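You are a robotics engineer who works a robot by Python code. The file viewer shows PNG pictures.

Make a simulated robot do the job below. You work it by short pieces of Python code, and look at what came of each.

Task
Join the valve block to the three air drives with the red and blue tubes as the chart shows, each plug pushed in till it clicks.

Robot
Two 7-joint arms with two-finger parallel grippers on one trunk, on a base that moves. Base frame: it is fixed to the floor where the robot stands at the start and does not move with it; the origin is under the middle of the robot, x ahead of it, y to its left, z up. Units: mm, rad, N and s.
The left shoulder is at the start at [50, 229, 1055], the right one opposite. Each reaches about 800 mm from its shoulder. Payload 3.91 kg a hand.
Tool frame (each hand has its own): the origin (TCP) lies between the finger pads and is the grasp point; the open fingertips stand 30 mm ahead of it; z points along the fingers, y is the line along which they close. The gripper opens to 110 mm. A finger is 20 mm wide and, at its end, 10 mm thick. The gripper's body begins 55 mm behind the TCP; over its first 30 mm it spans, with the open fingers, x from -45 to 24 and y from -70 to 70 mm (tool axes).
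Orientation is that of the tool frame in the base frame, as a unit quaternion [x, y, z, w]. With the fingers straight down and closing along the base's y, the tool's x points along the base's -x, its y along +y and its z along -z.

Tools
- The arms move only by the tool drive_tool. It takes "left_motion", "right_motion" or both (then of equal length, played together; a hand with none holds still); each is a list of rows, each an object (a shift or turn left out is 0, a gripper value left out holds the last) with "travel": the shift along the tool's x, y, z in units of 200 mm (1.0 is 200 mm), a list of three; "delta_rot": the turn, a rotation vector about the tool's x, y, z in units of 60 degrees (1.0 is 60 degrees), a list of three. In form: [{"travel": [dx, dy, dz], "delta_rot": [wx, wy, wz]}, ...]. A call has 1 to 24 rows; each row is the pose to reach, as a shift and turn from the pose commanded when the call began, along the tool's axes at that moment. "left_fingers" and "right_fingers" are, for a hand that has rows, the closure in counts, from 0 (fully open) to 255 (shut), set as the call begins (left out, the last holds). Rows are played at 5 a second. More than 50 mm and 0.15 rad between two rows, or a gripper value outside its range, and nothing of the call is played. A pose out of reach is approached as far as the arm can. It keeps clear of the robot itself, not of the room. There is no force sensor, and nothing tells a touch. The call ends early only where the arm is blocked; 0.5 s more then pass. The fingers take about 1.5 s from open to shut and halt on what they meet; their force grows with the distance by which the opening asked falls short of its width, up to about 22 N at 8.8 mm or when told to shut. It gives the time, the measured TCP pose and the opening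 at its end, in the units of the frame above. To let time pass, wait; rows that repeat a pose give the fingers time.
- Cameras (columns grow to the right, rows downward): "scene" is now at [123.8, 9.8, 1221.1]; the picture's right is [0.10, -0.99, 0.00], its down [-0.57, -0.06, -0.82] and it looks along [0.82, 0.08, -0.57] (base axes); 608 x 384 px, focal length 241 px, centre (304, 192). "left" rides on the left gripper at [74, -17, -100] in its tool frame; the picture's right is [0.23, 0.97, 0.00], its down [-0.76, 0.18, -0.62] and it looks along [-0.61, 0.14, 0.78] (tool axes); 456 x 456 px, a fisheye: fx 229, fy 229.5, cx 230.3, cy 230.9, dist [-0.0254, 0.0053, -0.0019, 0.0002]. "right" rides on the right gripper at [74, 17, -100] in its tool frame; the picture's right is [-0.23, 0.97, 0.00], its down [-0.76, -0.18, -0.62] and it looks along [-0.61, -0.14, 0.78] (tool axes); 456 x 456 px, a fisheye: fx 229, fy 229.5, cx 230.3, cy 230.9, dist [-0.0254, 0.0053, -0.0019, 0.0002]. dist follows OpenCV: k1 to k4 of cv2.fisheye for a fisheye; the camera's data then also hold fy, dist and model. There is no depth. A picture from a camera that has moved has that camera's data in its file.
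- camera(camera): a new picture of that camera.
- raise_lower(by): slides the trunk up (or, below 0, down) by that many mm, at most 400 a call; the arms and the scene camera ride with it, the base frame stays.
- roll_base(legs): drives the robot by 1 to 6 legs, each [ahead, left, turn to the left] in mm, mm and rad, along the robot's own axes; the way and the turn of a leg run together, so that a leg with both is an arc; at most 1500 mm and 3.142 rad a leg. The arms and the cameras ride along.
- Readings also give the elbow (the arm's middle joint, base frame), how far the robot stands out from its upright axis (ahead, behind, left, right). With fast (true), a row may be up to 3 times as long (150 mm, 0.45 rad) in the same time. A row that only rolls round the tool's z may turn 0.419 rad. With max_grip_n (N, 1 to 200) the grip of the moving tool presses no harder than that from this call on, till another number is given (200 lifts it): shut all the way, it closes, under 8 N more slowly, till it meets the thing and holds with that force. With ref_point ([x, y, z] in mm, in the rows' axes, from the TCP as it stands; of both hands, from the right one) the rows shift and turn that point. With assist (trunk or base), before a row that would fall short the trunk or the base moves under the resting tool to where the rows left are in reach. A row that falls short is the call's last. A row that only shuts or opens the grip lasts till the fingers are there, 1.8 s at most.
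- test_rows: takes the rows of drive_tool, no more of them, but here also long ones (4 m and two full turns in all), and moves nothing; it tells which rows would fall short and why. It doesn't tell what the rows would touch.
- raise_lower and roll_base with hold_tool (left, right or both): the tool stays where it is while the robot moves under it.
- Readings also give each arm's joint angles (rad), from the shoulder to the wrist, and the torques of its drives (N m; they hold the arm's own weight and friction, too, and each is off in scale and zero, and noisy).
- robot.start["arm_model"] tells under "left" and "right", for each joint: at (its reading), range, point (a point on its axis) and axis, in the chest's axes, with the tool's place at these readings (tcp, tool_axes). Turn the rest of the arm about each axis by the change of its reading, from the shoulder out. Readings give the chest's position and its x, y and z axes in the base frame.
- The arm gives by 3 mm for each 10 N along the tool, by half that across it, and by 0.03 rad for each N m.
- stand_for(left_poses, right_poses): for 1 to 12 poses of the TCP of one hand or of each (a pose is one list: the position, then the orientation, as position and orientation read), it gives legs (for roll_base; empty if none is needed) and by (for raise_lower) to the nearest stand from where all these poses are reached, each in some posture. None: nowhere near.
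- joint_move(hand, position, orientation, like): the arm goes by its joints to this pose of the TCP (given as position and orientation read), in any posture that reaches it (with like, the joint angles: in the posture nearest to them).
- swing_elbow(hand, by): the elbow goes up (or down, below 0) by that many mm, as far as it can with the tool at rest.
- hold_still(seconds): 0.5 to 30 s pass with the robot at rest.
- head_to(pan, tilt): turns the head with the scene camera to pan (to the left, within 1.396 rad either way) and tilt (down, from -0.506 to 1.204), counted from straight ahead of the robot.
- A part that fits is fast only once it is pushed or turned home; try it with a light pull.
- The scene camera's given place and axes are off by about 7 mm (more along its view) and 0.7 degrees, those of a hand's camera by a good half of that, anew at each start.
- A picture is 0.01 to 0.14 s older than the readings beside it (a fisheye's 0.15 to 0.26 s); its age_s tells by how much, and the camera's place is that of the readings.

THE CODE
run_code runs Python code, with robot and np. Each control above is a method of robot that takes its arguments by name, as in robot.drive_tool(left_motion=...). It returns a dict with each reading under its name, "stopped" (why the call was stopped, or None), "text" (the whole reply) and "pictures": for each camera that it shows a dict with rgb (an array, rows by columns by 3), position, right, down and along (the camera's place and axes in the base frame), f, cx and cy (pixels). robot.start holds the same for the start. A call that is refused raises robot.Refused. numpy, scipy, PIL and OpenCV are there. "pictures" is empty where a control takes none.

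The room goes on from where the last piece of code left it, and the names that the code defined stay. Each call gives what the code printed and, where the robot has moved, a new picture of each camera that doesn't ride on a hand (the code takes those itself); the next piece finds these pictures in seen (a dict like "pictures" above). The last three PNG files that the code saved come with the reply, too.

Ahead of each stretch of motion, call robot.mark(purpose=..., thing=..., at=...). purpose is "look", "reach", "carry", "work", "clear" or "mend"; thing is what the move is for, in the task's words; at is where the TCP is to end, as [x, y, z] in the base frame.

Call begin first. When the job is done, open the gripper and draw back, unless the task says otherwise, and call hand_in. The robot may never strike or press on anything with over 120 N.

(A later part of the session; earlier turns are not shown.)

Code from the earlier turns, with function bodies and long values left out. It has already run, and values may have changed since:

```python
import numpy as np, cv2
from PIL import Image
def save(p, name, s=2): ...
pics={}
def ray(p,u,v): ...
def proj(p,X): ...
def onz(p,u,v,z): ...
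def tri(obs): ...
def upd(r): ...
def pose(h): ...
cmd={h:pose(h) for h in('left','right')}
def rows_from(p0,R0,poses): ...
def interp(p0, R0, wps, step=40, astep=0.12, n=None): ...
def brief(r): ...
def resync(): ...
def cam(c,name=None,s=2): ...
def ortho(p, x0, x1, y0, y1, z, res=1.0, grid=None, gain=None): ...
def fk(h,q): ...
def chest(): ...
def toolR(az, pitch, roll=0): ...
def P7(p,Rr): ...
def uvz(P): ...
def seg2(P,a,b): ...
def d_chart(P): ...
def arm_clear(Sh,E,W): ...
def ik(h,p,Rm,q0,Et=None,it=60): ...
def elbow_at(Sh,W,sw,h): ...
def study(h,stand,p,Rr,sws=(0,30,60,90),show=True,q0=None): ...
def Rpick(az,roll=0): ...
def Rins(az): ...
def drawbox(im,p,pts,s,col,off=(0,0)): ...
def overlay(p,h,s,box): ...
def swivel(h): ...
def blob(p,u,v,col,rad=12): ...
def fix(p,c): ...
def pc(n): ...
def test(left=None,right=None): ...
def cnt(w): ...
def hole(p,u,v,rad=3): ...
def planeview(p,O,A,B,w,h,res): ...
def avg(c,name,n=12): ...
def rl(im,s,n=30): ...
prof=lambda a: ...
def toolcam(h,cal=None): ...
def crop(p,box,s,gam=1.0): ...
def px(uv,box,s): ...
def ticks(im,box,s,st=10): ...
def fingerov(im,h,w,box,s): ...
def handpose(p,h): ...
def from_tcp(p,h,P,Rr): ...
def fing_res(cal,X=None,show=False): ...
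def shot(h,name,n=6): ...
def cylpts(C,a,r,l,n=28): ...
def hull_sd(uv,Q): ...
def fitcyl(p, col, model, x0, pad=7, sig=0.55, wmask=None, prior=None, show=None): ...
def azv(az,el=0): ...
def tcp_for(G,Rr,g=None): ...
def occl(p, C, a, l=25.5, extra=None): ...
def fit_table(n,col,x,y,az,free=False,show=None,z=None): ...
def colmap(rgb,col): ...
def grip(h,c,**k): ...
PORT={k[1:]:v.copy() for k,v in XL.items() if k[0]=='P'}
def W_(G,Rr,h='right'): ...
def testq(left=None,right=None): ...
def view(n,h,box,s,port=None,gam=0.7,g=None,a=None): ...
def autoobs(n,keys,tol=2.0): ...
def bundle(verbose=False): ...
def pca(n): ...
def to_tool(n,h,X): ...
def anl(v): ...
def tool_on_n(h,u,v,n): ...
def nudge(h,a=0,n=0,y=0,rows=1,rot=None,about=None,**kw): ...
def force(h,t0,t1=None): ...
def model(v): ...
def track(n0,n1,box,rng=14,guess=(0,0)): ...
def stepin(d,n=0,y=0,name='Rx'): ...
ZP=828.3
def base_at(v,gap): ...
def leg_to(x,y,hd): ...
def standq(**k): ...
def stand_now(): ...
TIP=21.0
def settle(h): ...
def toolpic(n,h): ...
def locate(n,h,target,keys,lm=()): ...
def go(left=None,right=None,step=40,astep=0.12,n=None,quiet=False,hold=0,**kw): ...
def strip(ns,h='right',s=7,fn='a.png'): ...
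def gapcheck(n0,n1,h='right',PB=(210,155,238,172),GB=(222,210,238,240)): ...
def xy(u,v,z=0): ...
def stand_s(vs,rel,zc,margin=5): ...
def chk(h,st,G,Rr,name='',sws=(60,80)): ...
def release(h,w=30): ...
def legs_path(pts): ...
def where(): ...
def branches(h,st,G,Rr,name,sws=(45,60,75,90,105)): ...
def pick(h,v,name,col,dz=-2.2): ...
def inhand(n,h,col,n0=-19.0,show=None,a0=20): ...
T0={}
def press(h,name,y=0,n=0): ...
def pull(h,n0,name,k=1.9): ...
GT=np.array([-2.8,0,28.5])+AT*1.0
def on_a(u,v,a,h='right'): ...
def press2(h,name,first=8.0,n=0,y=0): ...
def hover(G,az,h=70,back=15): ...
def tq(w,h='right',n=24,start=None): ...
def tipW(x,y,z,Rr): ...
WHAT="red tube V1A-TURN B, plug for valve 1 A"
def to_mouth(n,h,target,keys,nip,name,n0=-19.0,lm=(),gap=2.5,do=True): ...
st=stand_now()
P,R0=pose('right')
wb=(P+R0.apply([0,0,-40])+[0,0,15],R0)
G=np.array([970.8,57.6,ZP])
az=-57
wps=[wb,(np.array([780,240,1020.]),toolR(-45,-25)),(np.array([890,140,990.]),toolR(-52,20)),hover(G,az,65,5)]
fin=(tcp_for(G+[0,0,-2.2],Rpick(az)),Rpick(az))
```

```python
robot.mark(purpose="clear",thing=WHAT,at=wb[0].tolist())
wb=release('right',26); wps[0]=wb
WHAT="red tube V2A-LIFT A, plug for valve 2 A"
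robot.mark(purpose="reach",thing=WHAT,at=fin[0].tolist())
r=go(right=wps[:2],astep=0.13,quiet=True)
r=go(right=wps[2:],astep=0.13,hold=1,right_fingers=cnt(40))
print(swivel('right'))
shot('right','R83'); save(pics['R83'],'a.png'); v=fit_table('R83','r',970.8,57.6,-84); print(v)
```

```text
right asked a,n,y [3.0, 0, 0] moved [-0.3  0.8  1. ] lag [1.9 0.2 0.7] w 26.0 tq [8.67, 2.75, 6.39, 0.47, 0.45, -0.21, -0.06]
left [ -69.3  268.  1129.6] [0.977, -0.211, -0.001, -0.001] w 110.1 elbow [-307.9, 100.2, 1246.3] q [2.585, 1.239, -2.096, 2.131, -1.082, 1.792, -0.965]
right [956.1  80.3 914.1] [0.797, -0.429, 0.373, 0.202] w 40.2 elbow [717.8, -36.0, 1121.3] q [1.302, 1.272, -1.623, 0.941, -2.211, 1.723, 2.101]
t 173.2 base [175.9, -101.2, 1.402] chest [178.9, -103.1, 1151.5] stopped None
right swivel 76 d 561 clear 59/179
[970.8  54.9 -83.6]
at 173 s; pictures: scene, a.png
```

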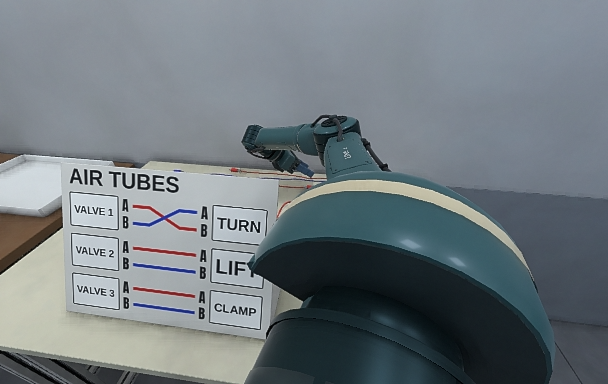

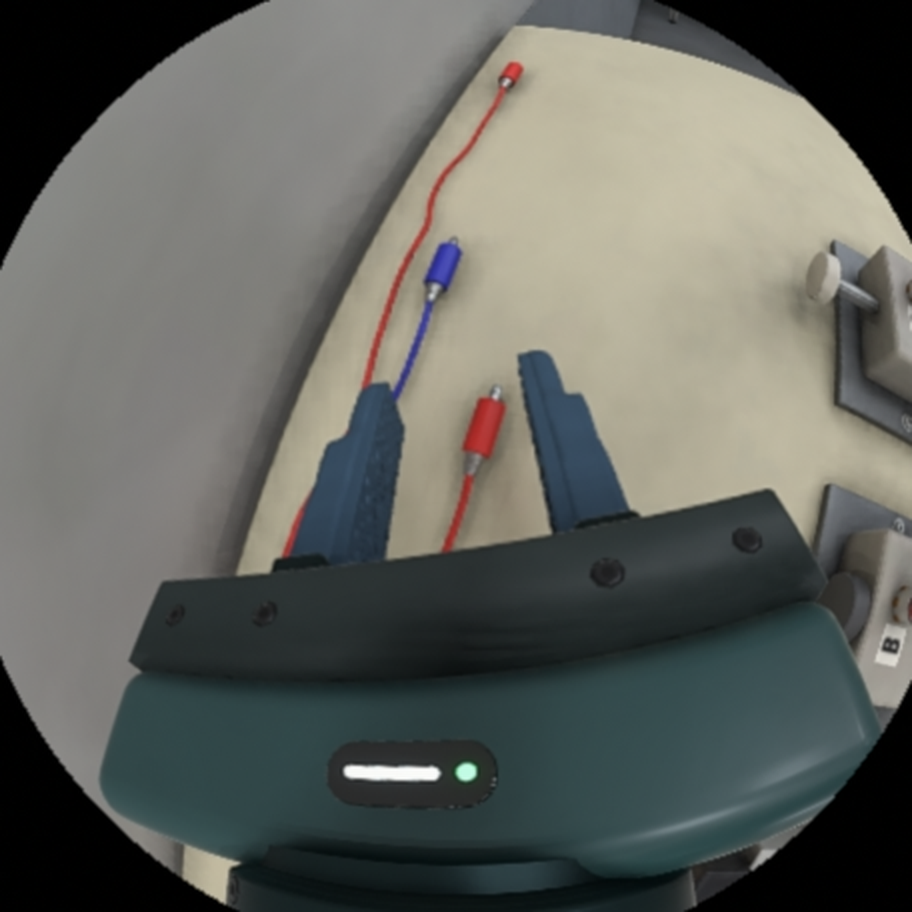

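```python
c=np.array([v[0],v[1],ZP])-6*azv(v[2])+6*azv(-57)
tip=pick('right',[c[0],c[1],-57],'R84','r')
```

```text
lag [ 0.8 -1.2 -0. ] right swivel 70 d 581 clear 36/112 [1.14, 1.168, -1.63, 0.759, -2.135, 1.559, 2.138]
right width 13.3 [960.7, 74.9, 846.6] None
in hand a,y [26.6  0.3] tip [ 47.6 -19.    0.3]
at 175 s; pictures: scene, a.png
```

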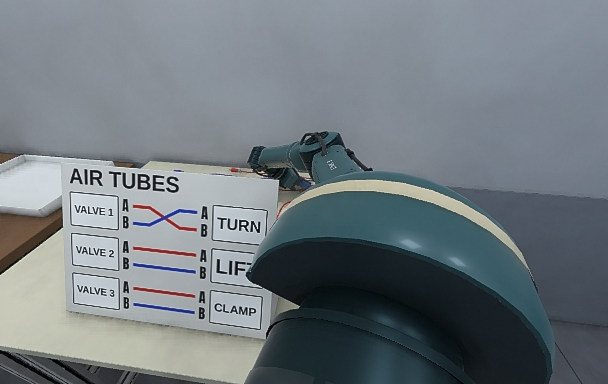

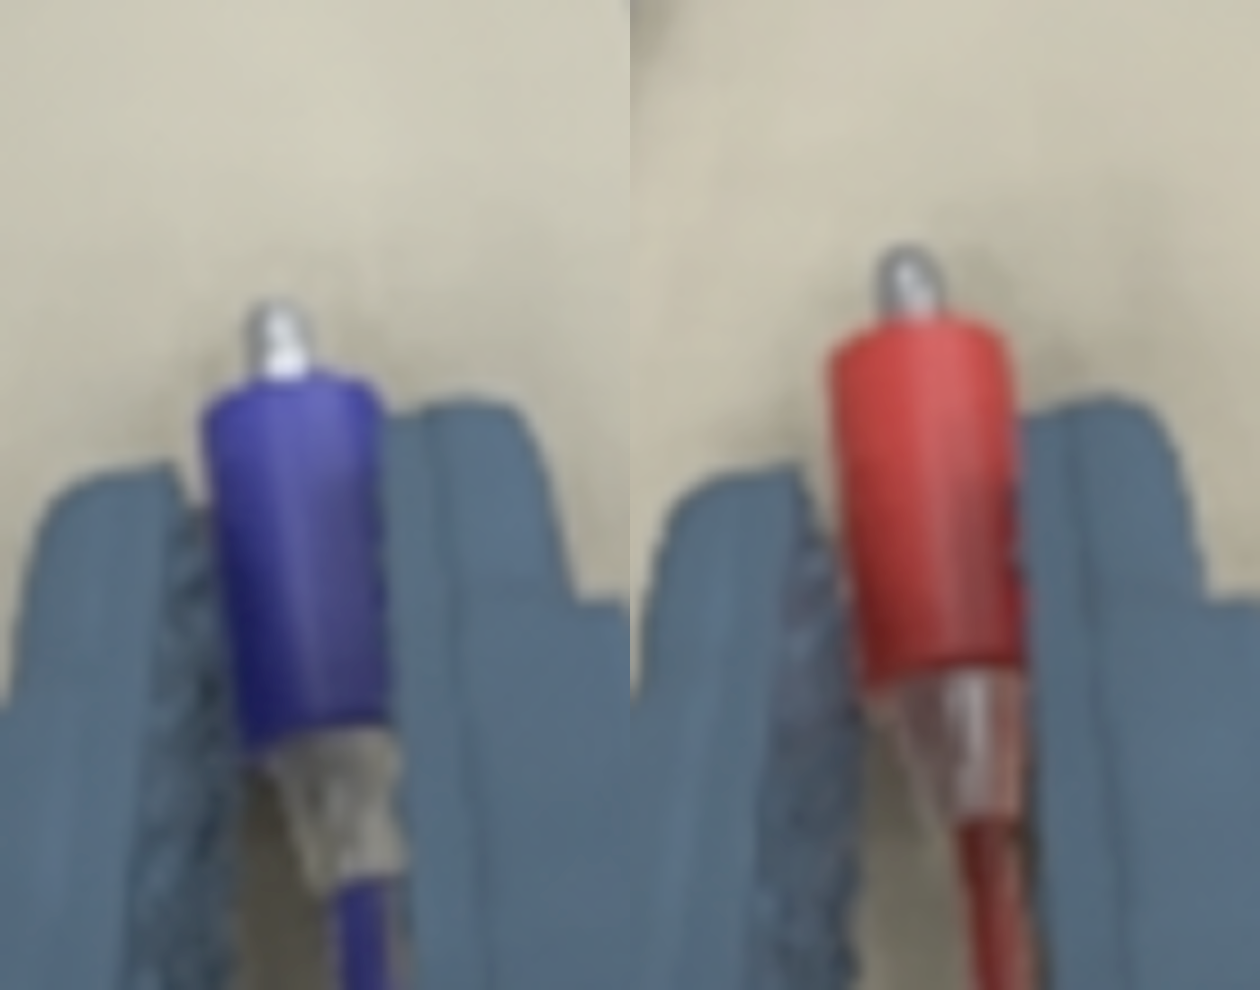

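```python
resync(); P,R0=cmd['right']; az=-76
w1=[(P+[-5,-8,30],R0),W_([815,-15,1000],toolR(-65,10))]
w2=[W_([760,150,1040],toolR(-74,-25)),W_(PORT['2A']+[15,-8,120],Rins(az))]
w3=[W_(PORT['2A']+[0,0,TIP+16],Rins(az))]
print(tq(w1+w2+w3+[W_(PORT['2A']+[0,0,TIP-20],Rins(az))]))
for w_ in w1+w2+w3: branches('right',st,w_[0]+w_[1].apply(GT),w_[1],'',sws=(50,75,100,120))
```

```text
every row is in reach
         d=563 | sw50 fwd  24 up  -1 clr  55 | sw75 fwd  19 up  -9 clr  59 | sw100 fwd  18 up -18 clr  60 | sw120 fwd  20 up -25 clr  50 
         d=407 | sw50 fwd -17 up  36 clr 179 | sw75 fwd -22 up  18 clr 175 | sw100 fwd -20 up  -1 clr 165 | sw120 fwd -15 up -14 clr 149 
         d=413 | sw50 fwd -12 up  38 clr 181 | sw75 fwd -16 up  20 clr 174 | sw100 fwd -13 up   2 clr 158 | sw120 fwd  -8 up -11 clr 136 
         d=384 | sw50 fwd  -2 up  32 clr 105 | sw75 fwd  -8 up  13 clr  99 | sw100 fwd  -8 up  -6 clr  85 | sw120 fwd  -3 up -20 clr  67 
         d=380 | sw50 fwd   4 up  23 clr  58 | sw75 fwd  -4 up   5 clr  55 | sw100 fwd  -7 up -14 clr  48 | sw120 fwd  -6 up -29 clr  37
at 175 s; pictures: scene
```

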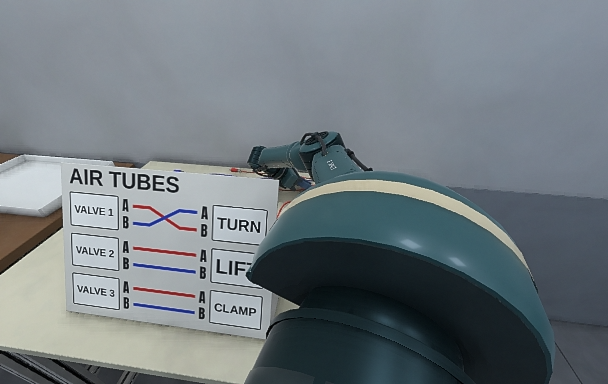

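```python
robot.mark(purpose="carry",thing=WHAT,at=w3[-1][0].tolist())
r=go(right=w1+w2,hold=1); print(swivel('right'))
shot('right','R85'); save(pics['R85'],'a.png')
```

```text
left [ -69.1  268.1 1129.7] [0.977, -0.211, -0.002, -0.001] w 110.1 elbow [-306.9, 104.6, 1240.2] q [2.588, 1.234, -2.086, 2.122, -1.073, 1.801, -0.965]
right [ 709.5  228.1 1024.1] [0.741, -0.577, -0.273, -0.21] w 13.1 elbow [710.0, -189.7, 1160.0] q [1.363, 1.787, -1.325, 1.911, -1.278, 0.927, 2.777]
t 178.9 base [175.9, -101.2, 1.402] chest [179.7, -103.2, 1145.2] stopped None
right swivel 89 d 385 clear 93/275
at 179 s; pictures: scene, a.png
```

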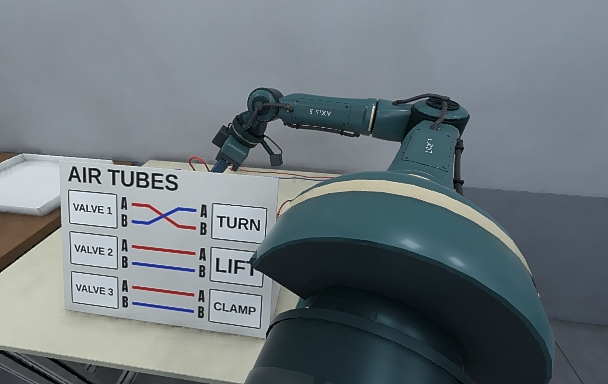

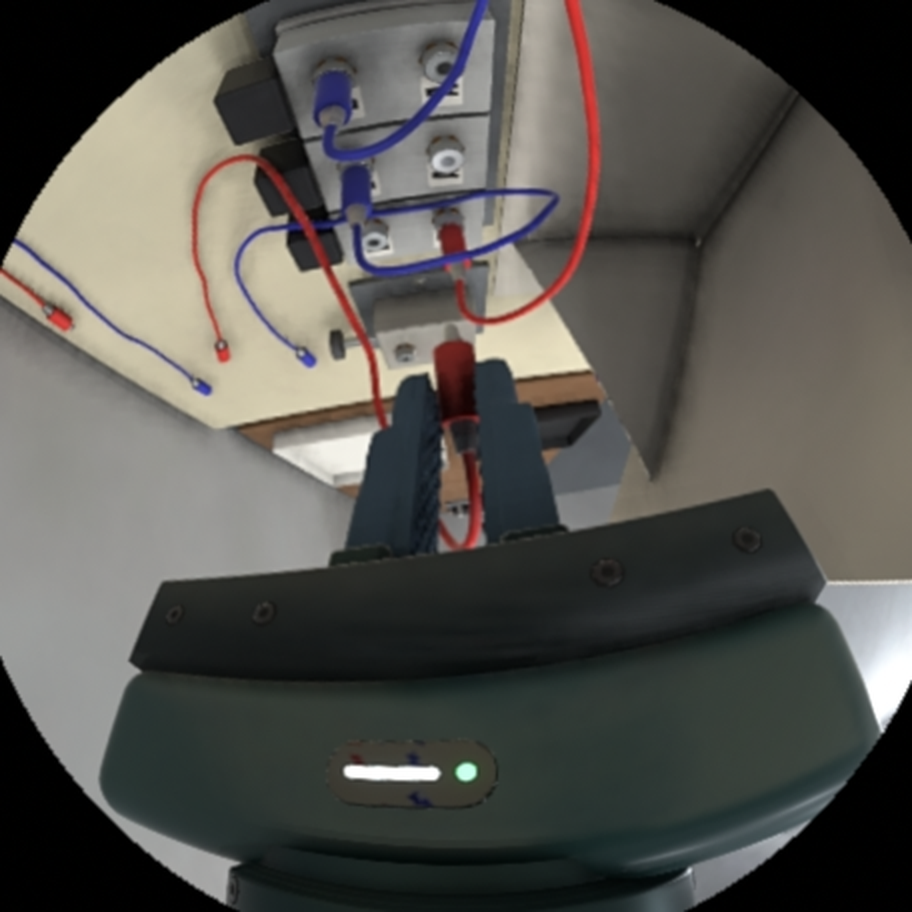

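```python
p=pc('R85'); X=onz(p,111.5,176,ZP); print('r2L',X,fit_table('R85','r',X[0],X[1],85))
r=go(right=w3,step=30,hold=1); print(swivel('right'))
shot('right','R86'); save(pics['R86'],'a.png')
Image.fromarray(view('R86','right',(170,80,280,235),7,['1A','1B','2A','3A'])).save('b.png')
```

```text
r2L [899.8 498.8 828.3] [900.4 496.5  75.9]
left [ -69.3  267.9 1129.7] [0.977, -0.211, -0.002, -0.001] w 110.1 elbow [-306.9, 104.6, 1240.2] q [2.588, 1.234, -2.086, 2.122, -1.073, 1.801, -0.965]
right [696.8 234.8 939. ] [0.741, -0.576, -0.272, -0.211] w 13.1 elbow [710.3, -175.9, 1158.2] q [1.227, 1.742, -1.475, 1.925, -1.349, 0.648, 2.763]
t 180.0 base [175.9, -101.2, 1.402] chest [179.6, -103.3, 1145.2] stopped None
right swivel 79 d 381 clear 56/227
at 180 s; pictures: scene, a.png, b.png
```

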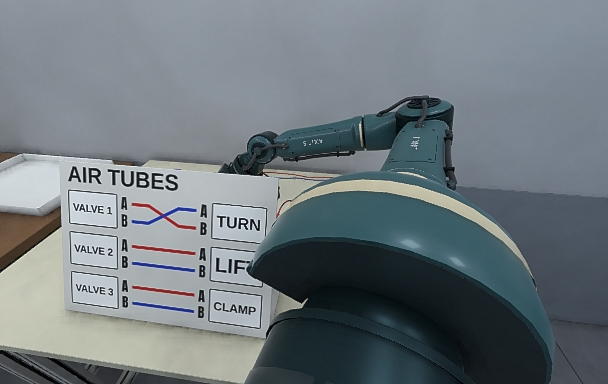

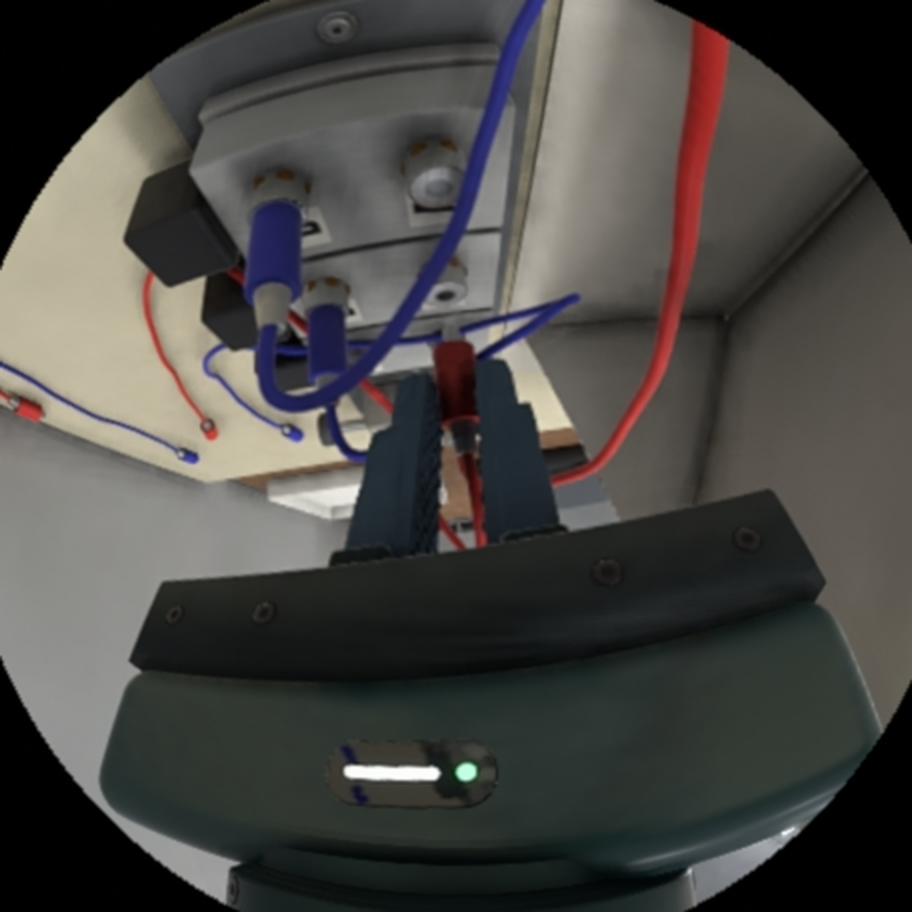

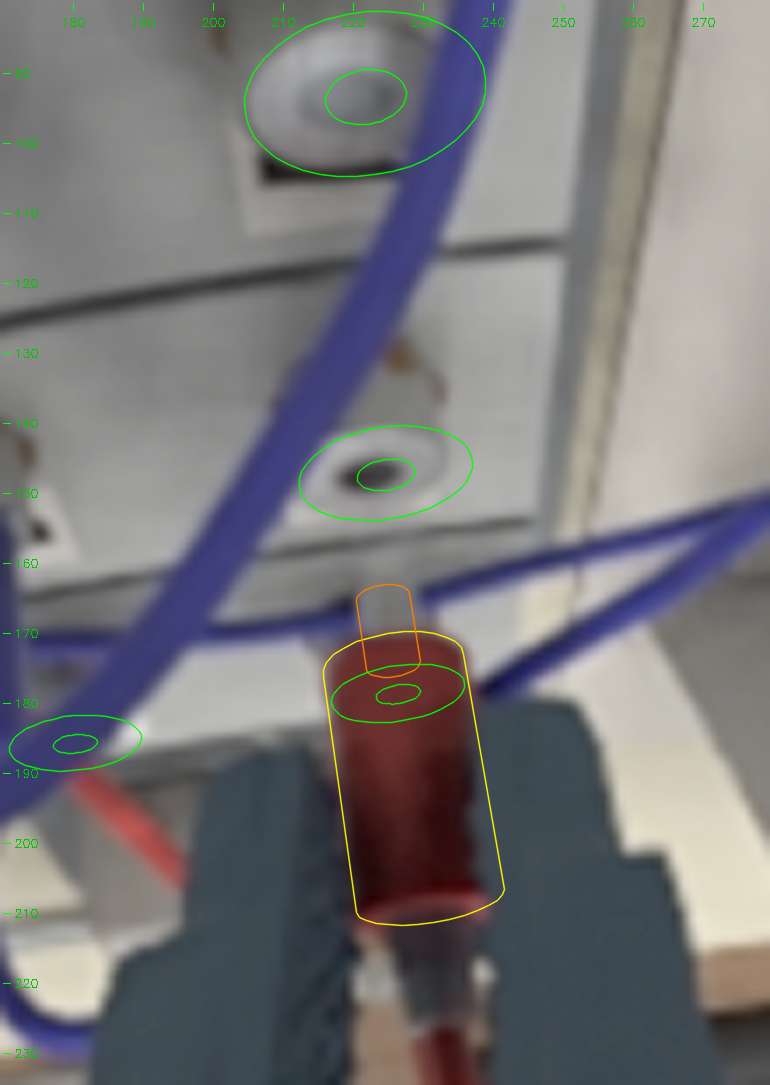

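```python
res=to_mouth('R86','right','2A',['2A'],(225.2,165.7),'R87')
```

```text
tip [ 47.3 -19.    0.9]
2A [224.7 147.4] [-2.4  0.2] | 
 adj [ 1.4 -0.1 -0.   0.1  1.4  0.5] res [ 0.1 -0. ] port in tool [ 61.8 -21.2   0.7]
offset [14.5 -2.2 -0.2]
right asked a,n,y [np.float64(12.0), np.float64(-2.2), np.float64(-0.2)] moved [10.9 -2.1  1.7] lag [ 1.1 -0.1 -1.9] w 13.1 tq [4.96, 2.71, 6.43, 0.77, 0.04, -0.62, 0.01]
left by readings (a,n,y) [ 3.6 -0.1 -1.9]
hole predicted [221.4 159.4] seen [222.7 158.3]
at 181 s; pictures: scene, a.png
```

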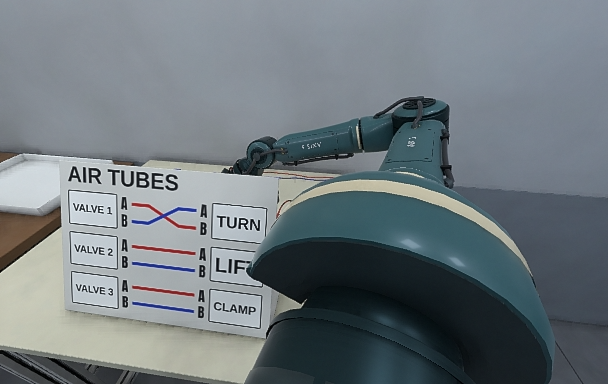

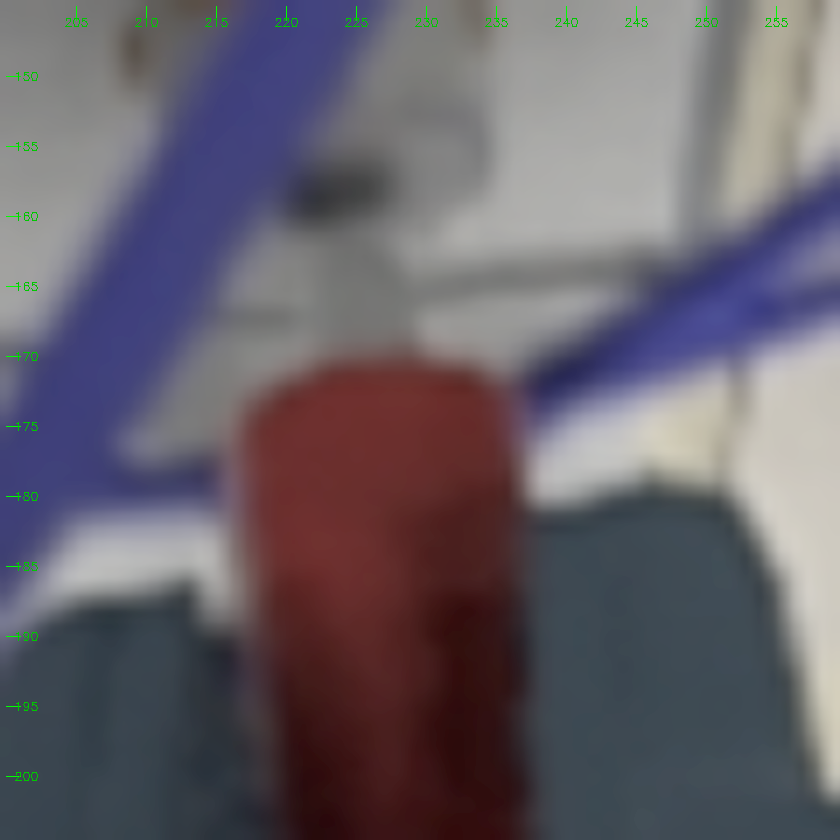

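```python
def mouth2(h,name,a,n,y):
    z0=pose(h)[0][2]; r=nudge(h,a,n,y,rows=1,hold=1); print('  F',force(h,T0[h]),'dz',round(z0-pose(h)[0][2],1))
    shot(h,name); box=(205,145,250,190); im=crop(pics[name],box,18,0.7); ticks(im,box,18,5); Image.fromarray(im).save('a.png')
mouth2('right','R88',3.0,0.6,-1.4)
```

```text
right asked a,n,y [3.0, 0.6, -1.4] moved [ 2.6  1.  -1. ] lag [ 1.5 -0.5 -2.3] w 13.1 tq [4.74, 3.19, 5.96, -0.33, -0.02, -0.68, -0.08]
  F [ 1.3 -0.2 -1.9] dz 2.6
at 181 s; pictures: scene, a.png
```

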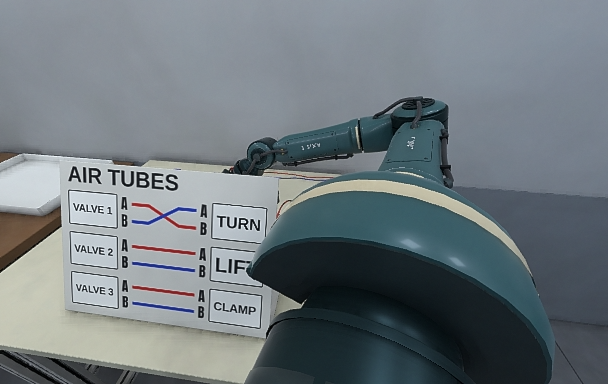

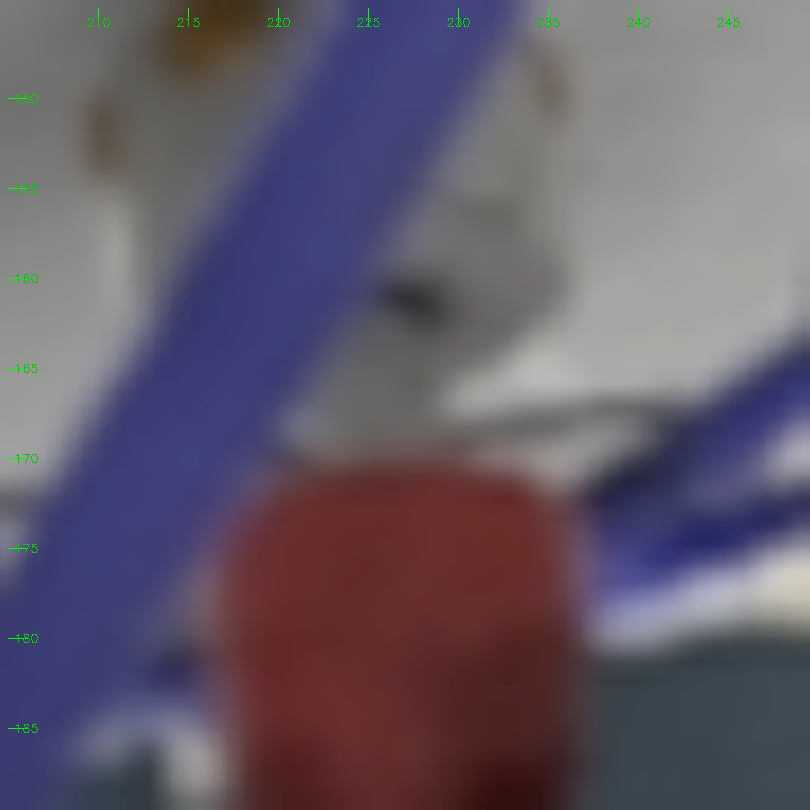

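```python
def press(h,name,y=0,n=0,first=7):
    t0=T0[h]; z0=pose(h)[0][2]
    r=nudge(h,first,n,y,rows=2); F=force(h,t0); dz=z0-pose(h)[0][2]; print('  F',F,'in %.1f'%dz)
    if dz<1.8 and F[0]>6 or np.hypot(F[1],F[2])>7:
        shot(h,name); strip([name],h,9); print('CHECK'); return
    for i in range(3):
        d=8.0 if i==0 else float(np.clip((16.0-F[0])/1.7,1.5,4))
        r=nudge(h,round(d,1),0,0,rows=2 if d>4 else 1,hold=1 if i==0 else 0); F=force(h,t0); dz=z0-pose(h)[0][2]; print('  F',F,'in %.1f'%dz)
        if F[0]>13.5: break
    shot(h,name); strip(['R51' if h=='right' else name,name],h,9)
press('right','R89')
```

```text
right asked a,n,y [7, 0, 0] moved [ 2.9 -0.8 -0.4] lag [ 5.6  0.4 -1.9] w 13.1 tq [2.94, 2.6, 4.02, -0.04, -0.14, -0.06, -0.1]
  F [ 5.8 -0.3 -1.3] in 2.9
right asked a,n,y [8.0, 0, 0] moved [6.8 0.7 0.8] lag [ 6.8 -0.3 -2.7] w 13.1 tq [1.49, 1.76, 2.42, -0.97, -0.55, 0.12, -0.04]
  F [12.2 -3.1 -3.7] in 9.7
right asked a,n,y [2.3, 0, 0] moved [0.1 0.1 0.1] lag [ 9.  -0.4 -2.8] w 13.1 tq [0.43, 1.38, 1.31, -1.21, -0.45, 0.41, -0.1]
  F [15.  -3.5 -3.7] in 9.8
at 183 s; pictures: scene, a.png
```

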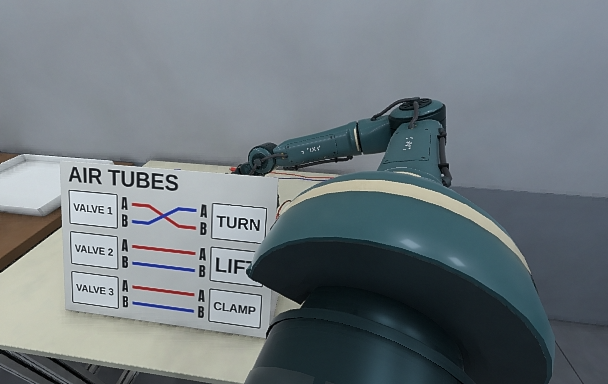

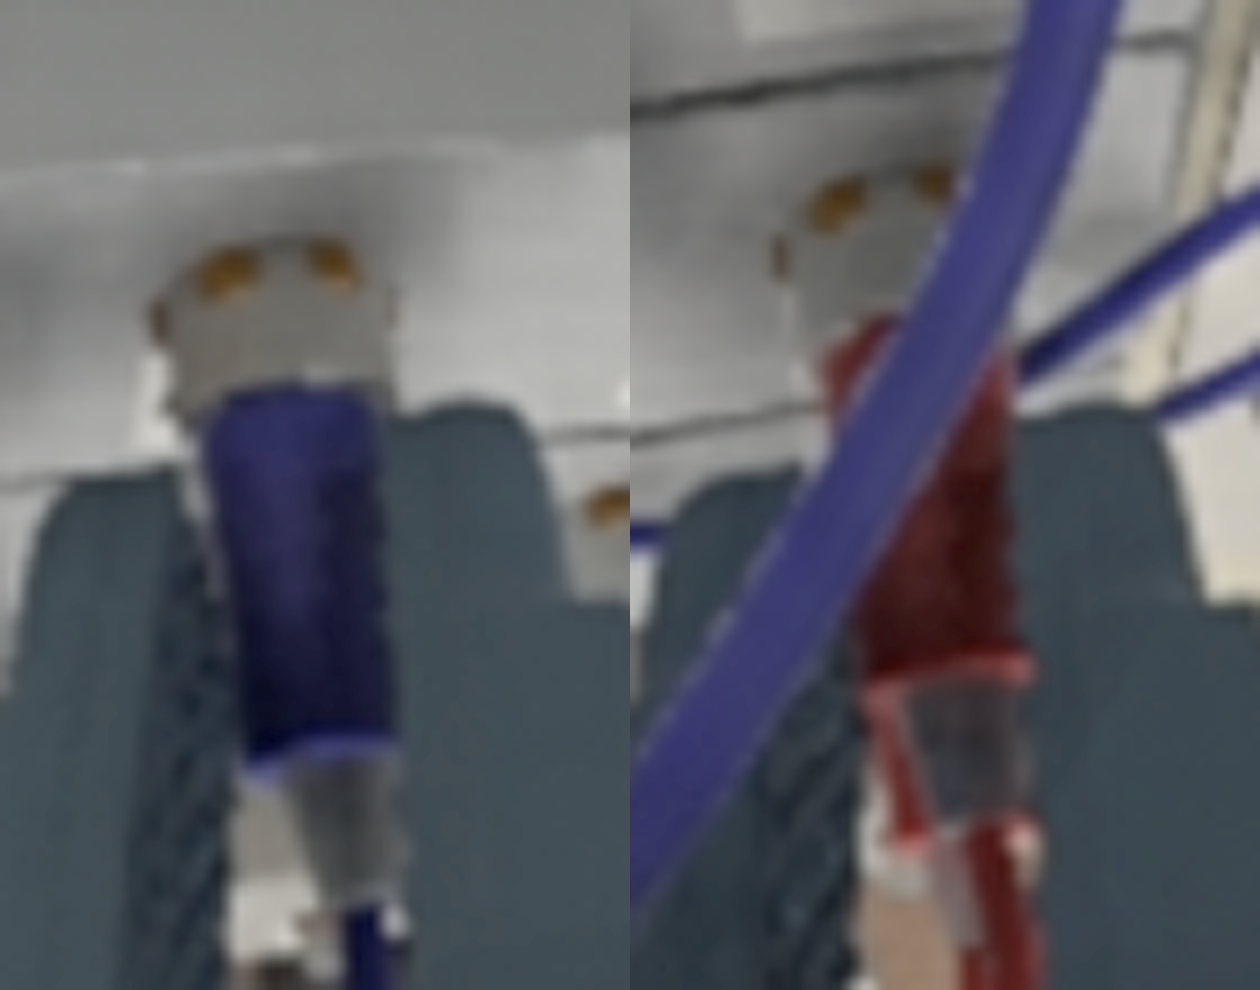

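```python
pull('right','R89','R90',k=1.85)
```

```text
right asked a,n,y [np.float64(-10.3), 0, 0] moved [-0.1 -0.2 -0.9] lag [-1.2 -0.2 -1.9] w 13.1 tq [6.65, 4.37, 7.82, -1.05, -0.23, -0.87, -0.04]
  F [-3.4  1.9 -3.1]
at 184 s; pictures: scene, a.png
```

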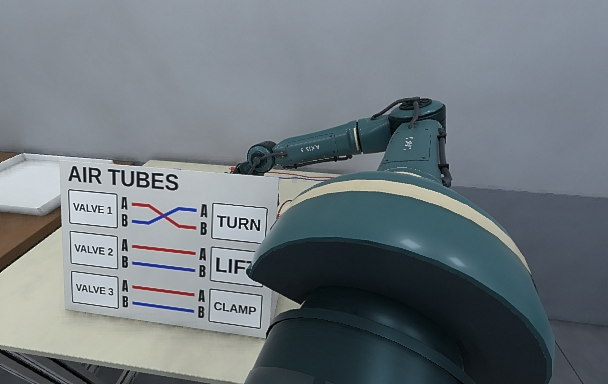

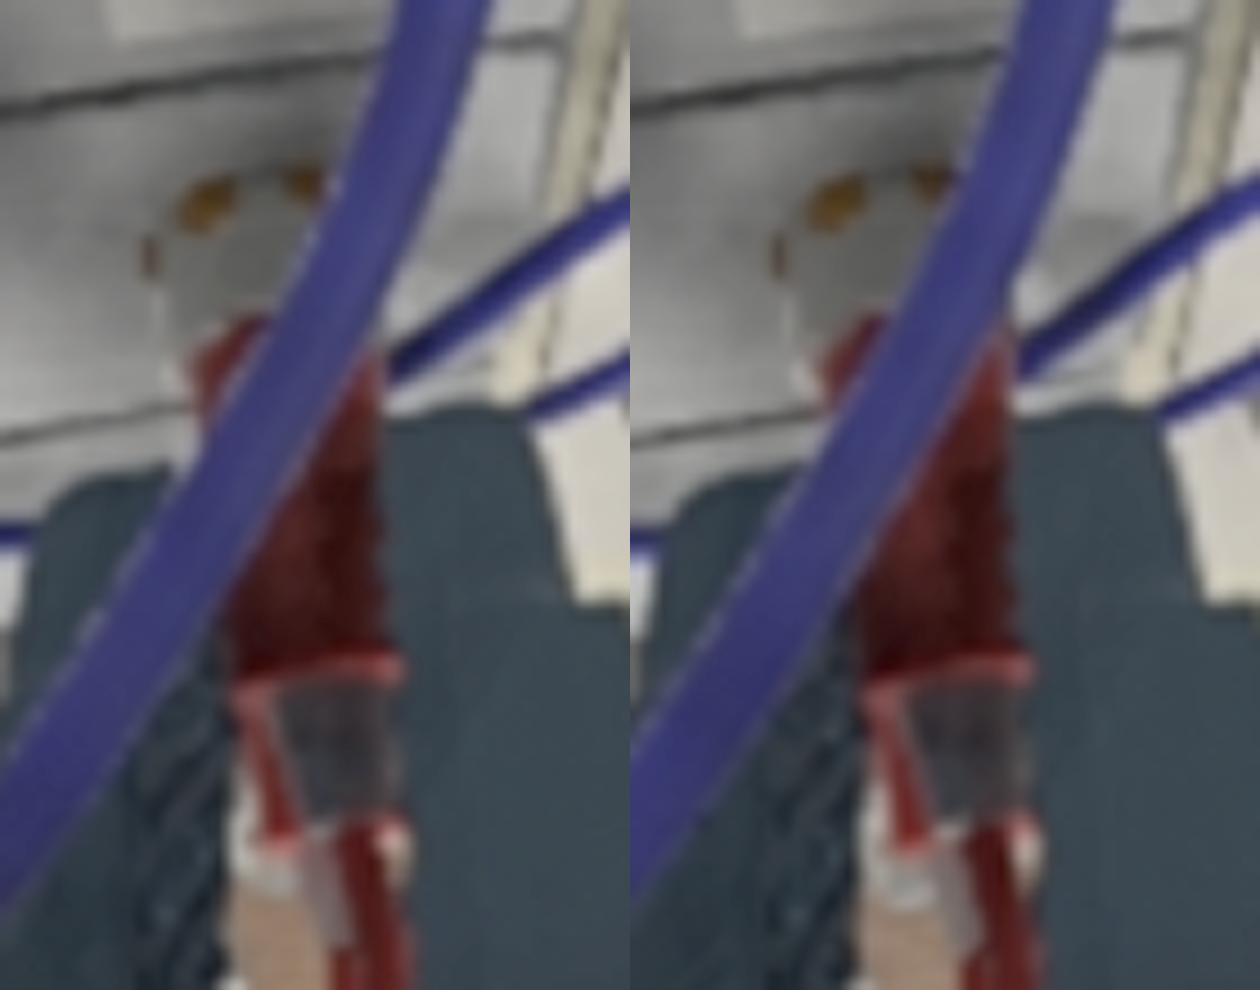

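```python
v=fit_table('R83','b',1027,-19.5,-82); print(v); print(fit_table('R83','r',1067,-227,-80))
im=ortho(pc('R83'),990,1100,-90,60,823,res=0.2,grid=10); Image.fromarray(im).save('a.png')
im=ortho(pc('R85'),640,1100,150,700,823,res=0.7,grid=50); Image.fromarray(im).save('b.png')
```

```text
[1028.8  -20.5  -82.6]
[1069.1 -226.3  -83.4]
at 184 s; pictures: a.png, b.png
```

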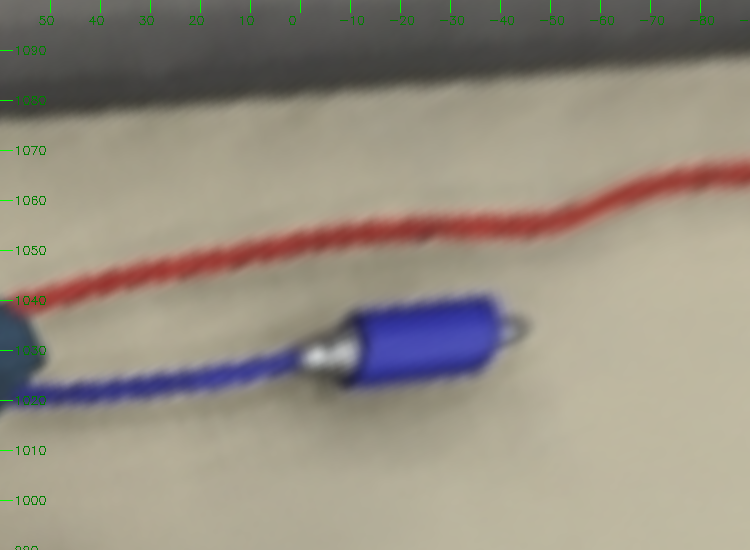

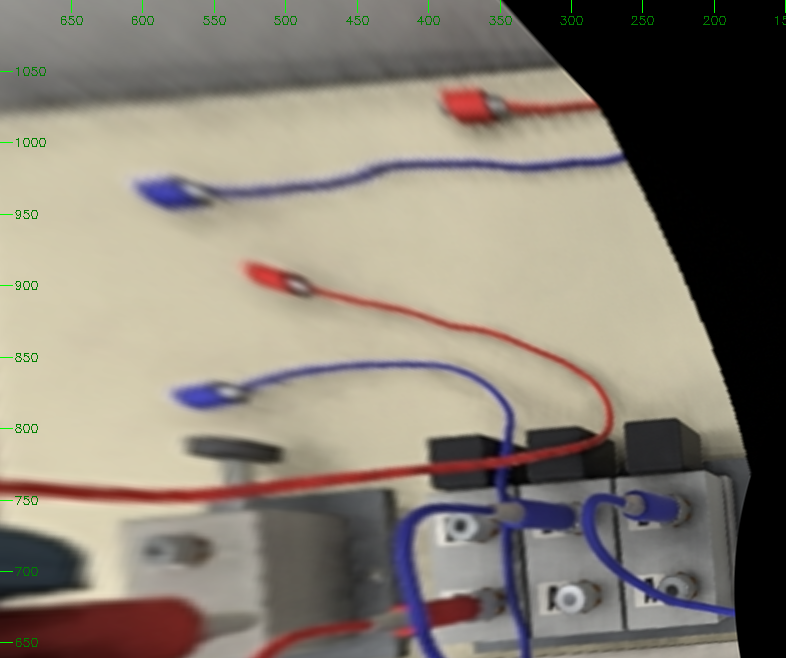

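```python
P,R0=pose('right'); wb=(P+R0.apply([0,0,-40])+[0,0,15],R0)
G=np.array([1028.8,-20.5,ZP]); az=-56
wps=[wb,(np.array([740,170,1030.]),toolR(-72,-28)),(np.array([900,70,1000.]),toolR(-62,15)),hover(G,az,60,5)]
fin=(tcp_for(G+[3,-3,-2.2],Rpick(az)),Rpick(az))
print(tq(wps+[fin]))
for w_ in wps+[fin]: branches('right',st,w_[0]+w_[1].apply(GT),w_[1],'',sws=(50,75,100,120))
```

```text
every row is in reach
         d=373 | sw50 fwd  -2 up  25 clr  71 | sw75 fwd -10 up   7 clr  68 | sw100 fwd -12 up -12 clr  61 | sw120 fwd -10 up -27 clr  53 
         d=399 | sw50 fwd  -7 up  34 clr 140 | sw75 fwd -12 up  16 clr 134 | sw100 fwd -11 up  -3 clr 120 | sw120 fwd  -6 up -17 clr 101 
         d=508 | sw50 fwd   6 up  24 clr 158 | sw75 fwd   1 up  11 clr 148 | sw100 fwd   1 up  -2 clr 130 | sw120 fwd   5 up -12 clr 110 
         d=574 | sw50 fwd  17 up   1 clr  82 | sw75 fwd  13 up  -6 clr  85 | sw100 fwd  12 up -15 clr  82 | sw120 fwd  14 up -21 clr  75 
         d=592 | sw50 fwd  21 up  -9 clr  53 | sw75 fwd  17 up -14 clr  62 | sw100 fwd  17 up -20 clr  64 | sw120 fwd  18 up -24 clr  58
at 184 s; pictures: scene
```

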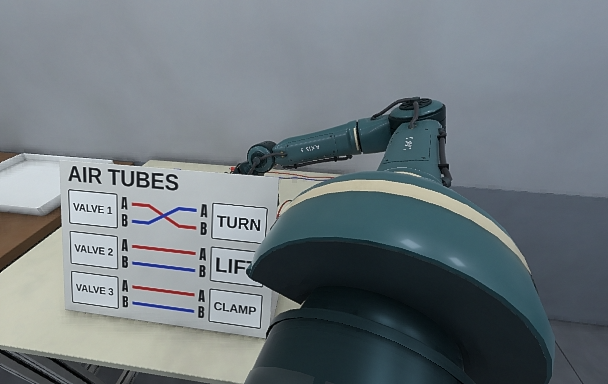

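```python
robot.mark(purpose="clear",thing=WHAT,at=wb[0].tolist())
wb=release('right',26); wps[0]=wb
WHAT="blue tube V1B-TURN A, plug for TURN A"
robot.mark(purpose="reach",thing=WHAT,at=fin[0].tolist())
r=go(right=wps,astep=0.13,hold=1,right_fingers=cnt(30))
print(swivel('right'))
shot('right','R91'); save(pics['R91'],'a.png'); v=fit_table('R91','b',1028.8,-20.5,-82.6); print(v)
```

```text
right asked a,n,y [3.0, 0, 0] moved [ 0.6 -2.4  0.8] lag [ 1.2  2.2 -2.8] w 26.0 tq [4.95, 3.06, 6.35, 0.62, -0.01, -0.69, -0.02]
left [ -69.4  266.4 1129.1] [0.977, -0.211, -0.001, -0.001] w 110.1 elbow [-307.7, 103.3, 1240.8] q [2.587, 1.236, -2.087, 2.124, -1.073, 1.799, -0.965]
right [1015.9    2.1  907.9] [0.801, -0.423, 0.373, 0.201] w 30.2 elbow [719.2, -73.8, 1104.9] q [0.986, 1.367, -1.251, 0.808, -2.32, 1.566, 1.902]
t 188.3 base [175.9, -101.2, 1.402] chest [180.4, -104.8, 1147.1] stopped None
right swivel 80 d 576 clear 82/173
[1028.9  -20.3  -83.4]
at 188 s; pictures: scene, a.png
```

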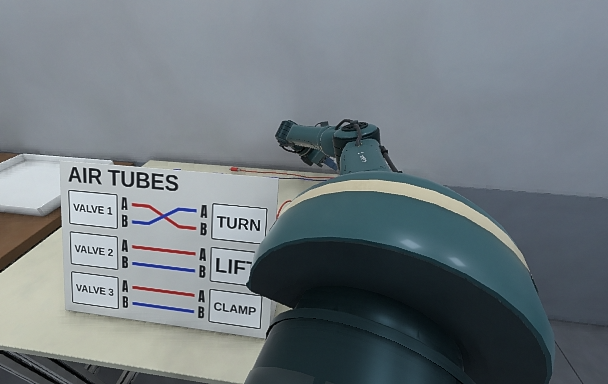

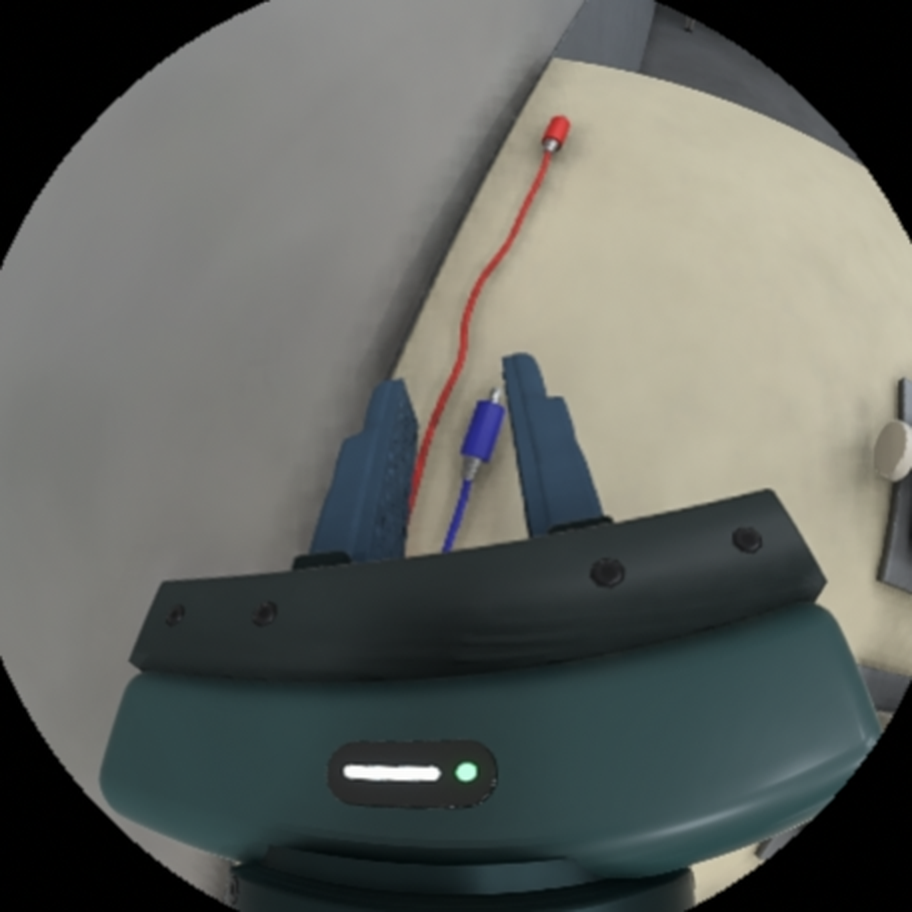

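```python
c=np.array([v[0],v[1],ZP])-3*azv(v[2])+6*azv(-56)-1.5*azv(34)
tip=pick('right',[c[0],c[1],-56],'R92','b'); save(pics['R92'],'b.png')
```

```text
lag [-0.2  0.9 -0.3] right swivel 71 d 590 clear 62/112 [0.866, 1.265, -1.274, 0.651, -2.258, 1.412, 1.95]
right width 12.9 [1019.2, -6.6, 847.0] None
in hand a,y [20.   0.2] tip [ 41.  -19.    0.3]
at 190 s; pictures: scene, a.png, b.png
```

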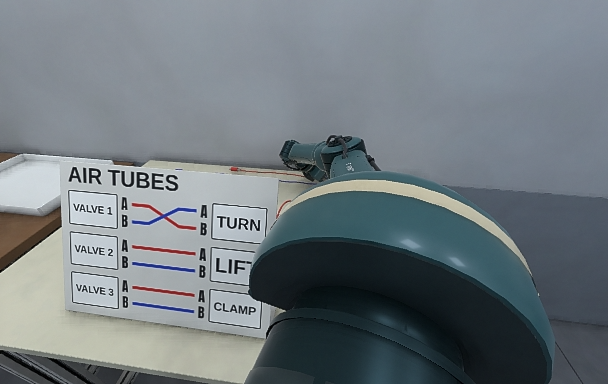

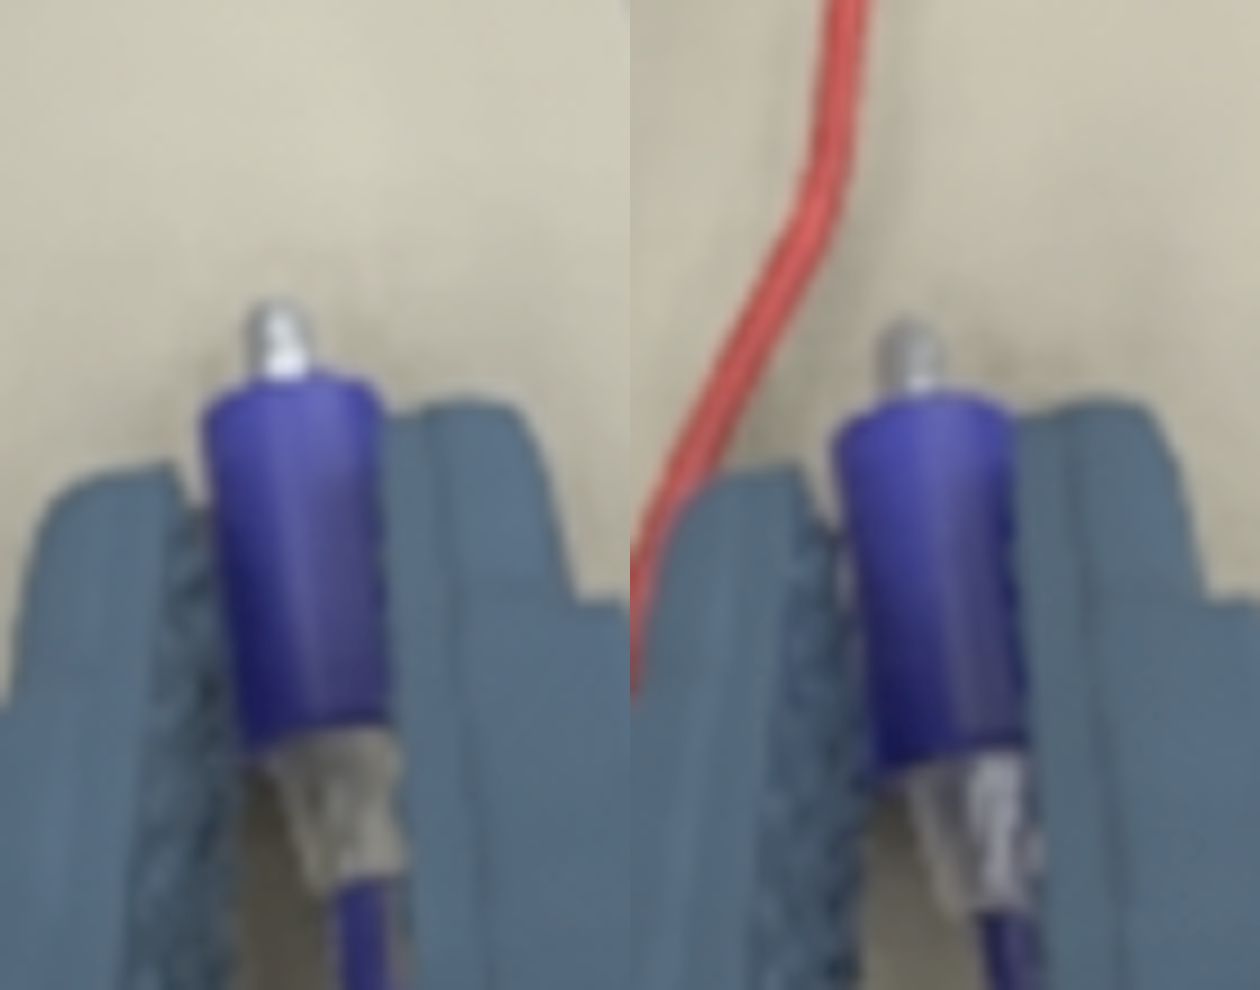

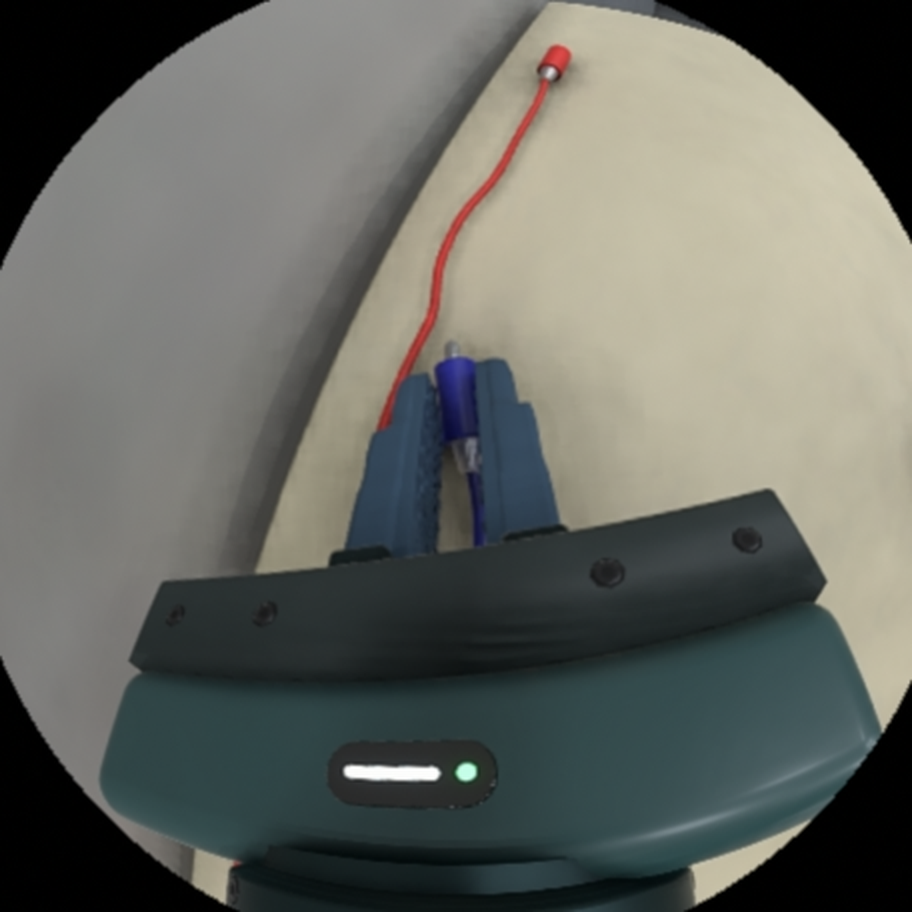

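```python
resync(); P,R0=cmd['right']; az=-68
w1=[(P+[-12,-6,30],R0),W_([900,-150,960],toolR(-62,25)),W_([828,-190,1000],toolR(-66,5))]
w2=[W_([745,-50,1040],toolR(-68,-28)),W_(PORT['TA']+[8,-10,125],Rins(az))]
w3=[W_(PORT['TA']+[0,0,TIP+16],Rins(az))]
print(tq(w1+w2+w3+[W_(PORT['TA']+[0,0,TIP-20],Rins(az))]))
for w_ in w1+w2+w3: branches('right',st,w_[0]+w_[1].apply(GT),w_[1],'',sws=(50,75,100,120))
```

```text
every row is in reach
         d=569 | sw50 fwd  15 up  -1 clr  84 | sw75 fwd  11 up  -9 clr  91 | sw100 fwd   9 up -18 clr  92 | sw120 fwd  11 up -25 clr  85 
         d=445 | sw50 fwd -23 up  27 clr 203 | sw75 fwd -29 up  11 clr 202 | sw100 fwd -29 up  -6 clr 196 | sw120 fwd -26 up -19 clr 184 
         d=421 | sw50 fwd -43 up  34 clr 205 | sw75 fwd -48 up  17 clr 205 | sw100 fwd -46 up  -1 clr 205 | sw120 fwd -41 up -14 clr 203 
         d=383 | sw50 fwd -47 up  38 clr 205 | sw75 fwd -50 up  19 clr 205 | sw100 fwd -48 up   0 clr 205 | sw120 fwd -42 up -14 clr 203 
         d=354 | sw50 fwd -36 up  33 clr 174 | sw75 fwd -42 up  14 clr 174 | sw100 fwd -42 up  -6 clr 174 | sw120 fwd -37 up -22 clr 173 
         d=353 | sw50 fwd -29 up  23 clr 142 | sw75 fwd -38 up   5 clr 142 | sw100 fwd -42 up -15 clr 142 | sw120 fwd -41 up -31 clr 142
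at 190 s; pictures: scene
```

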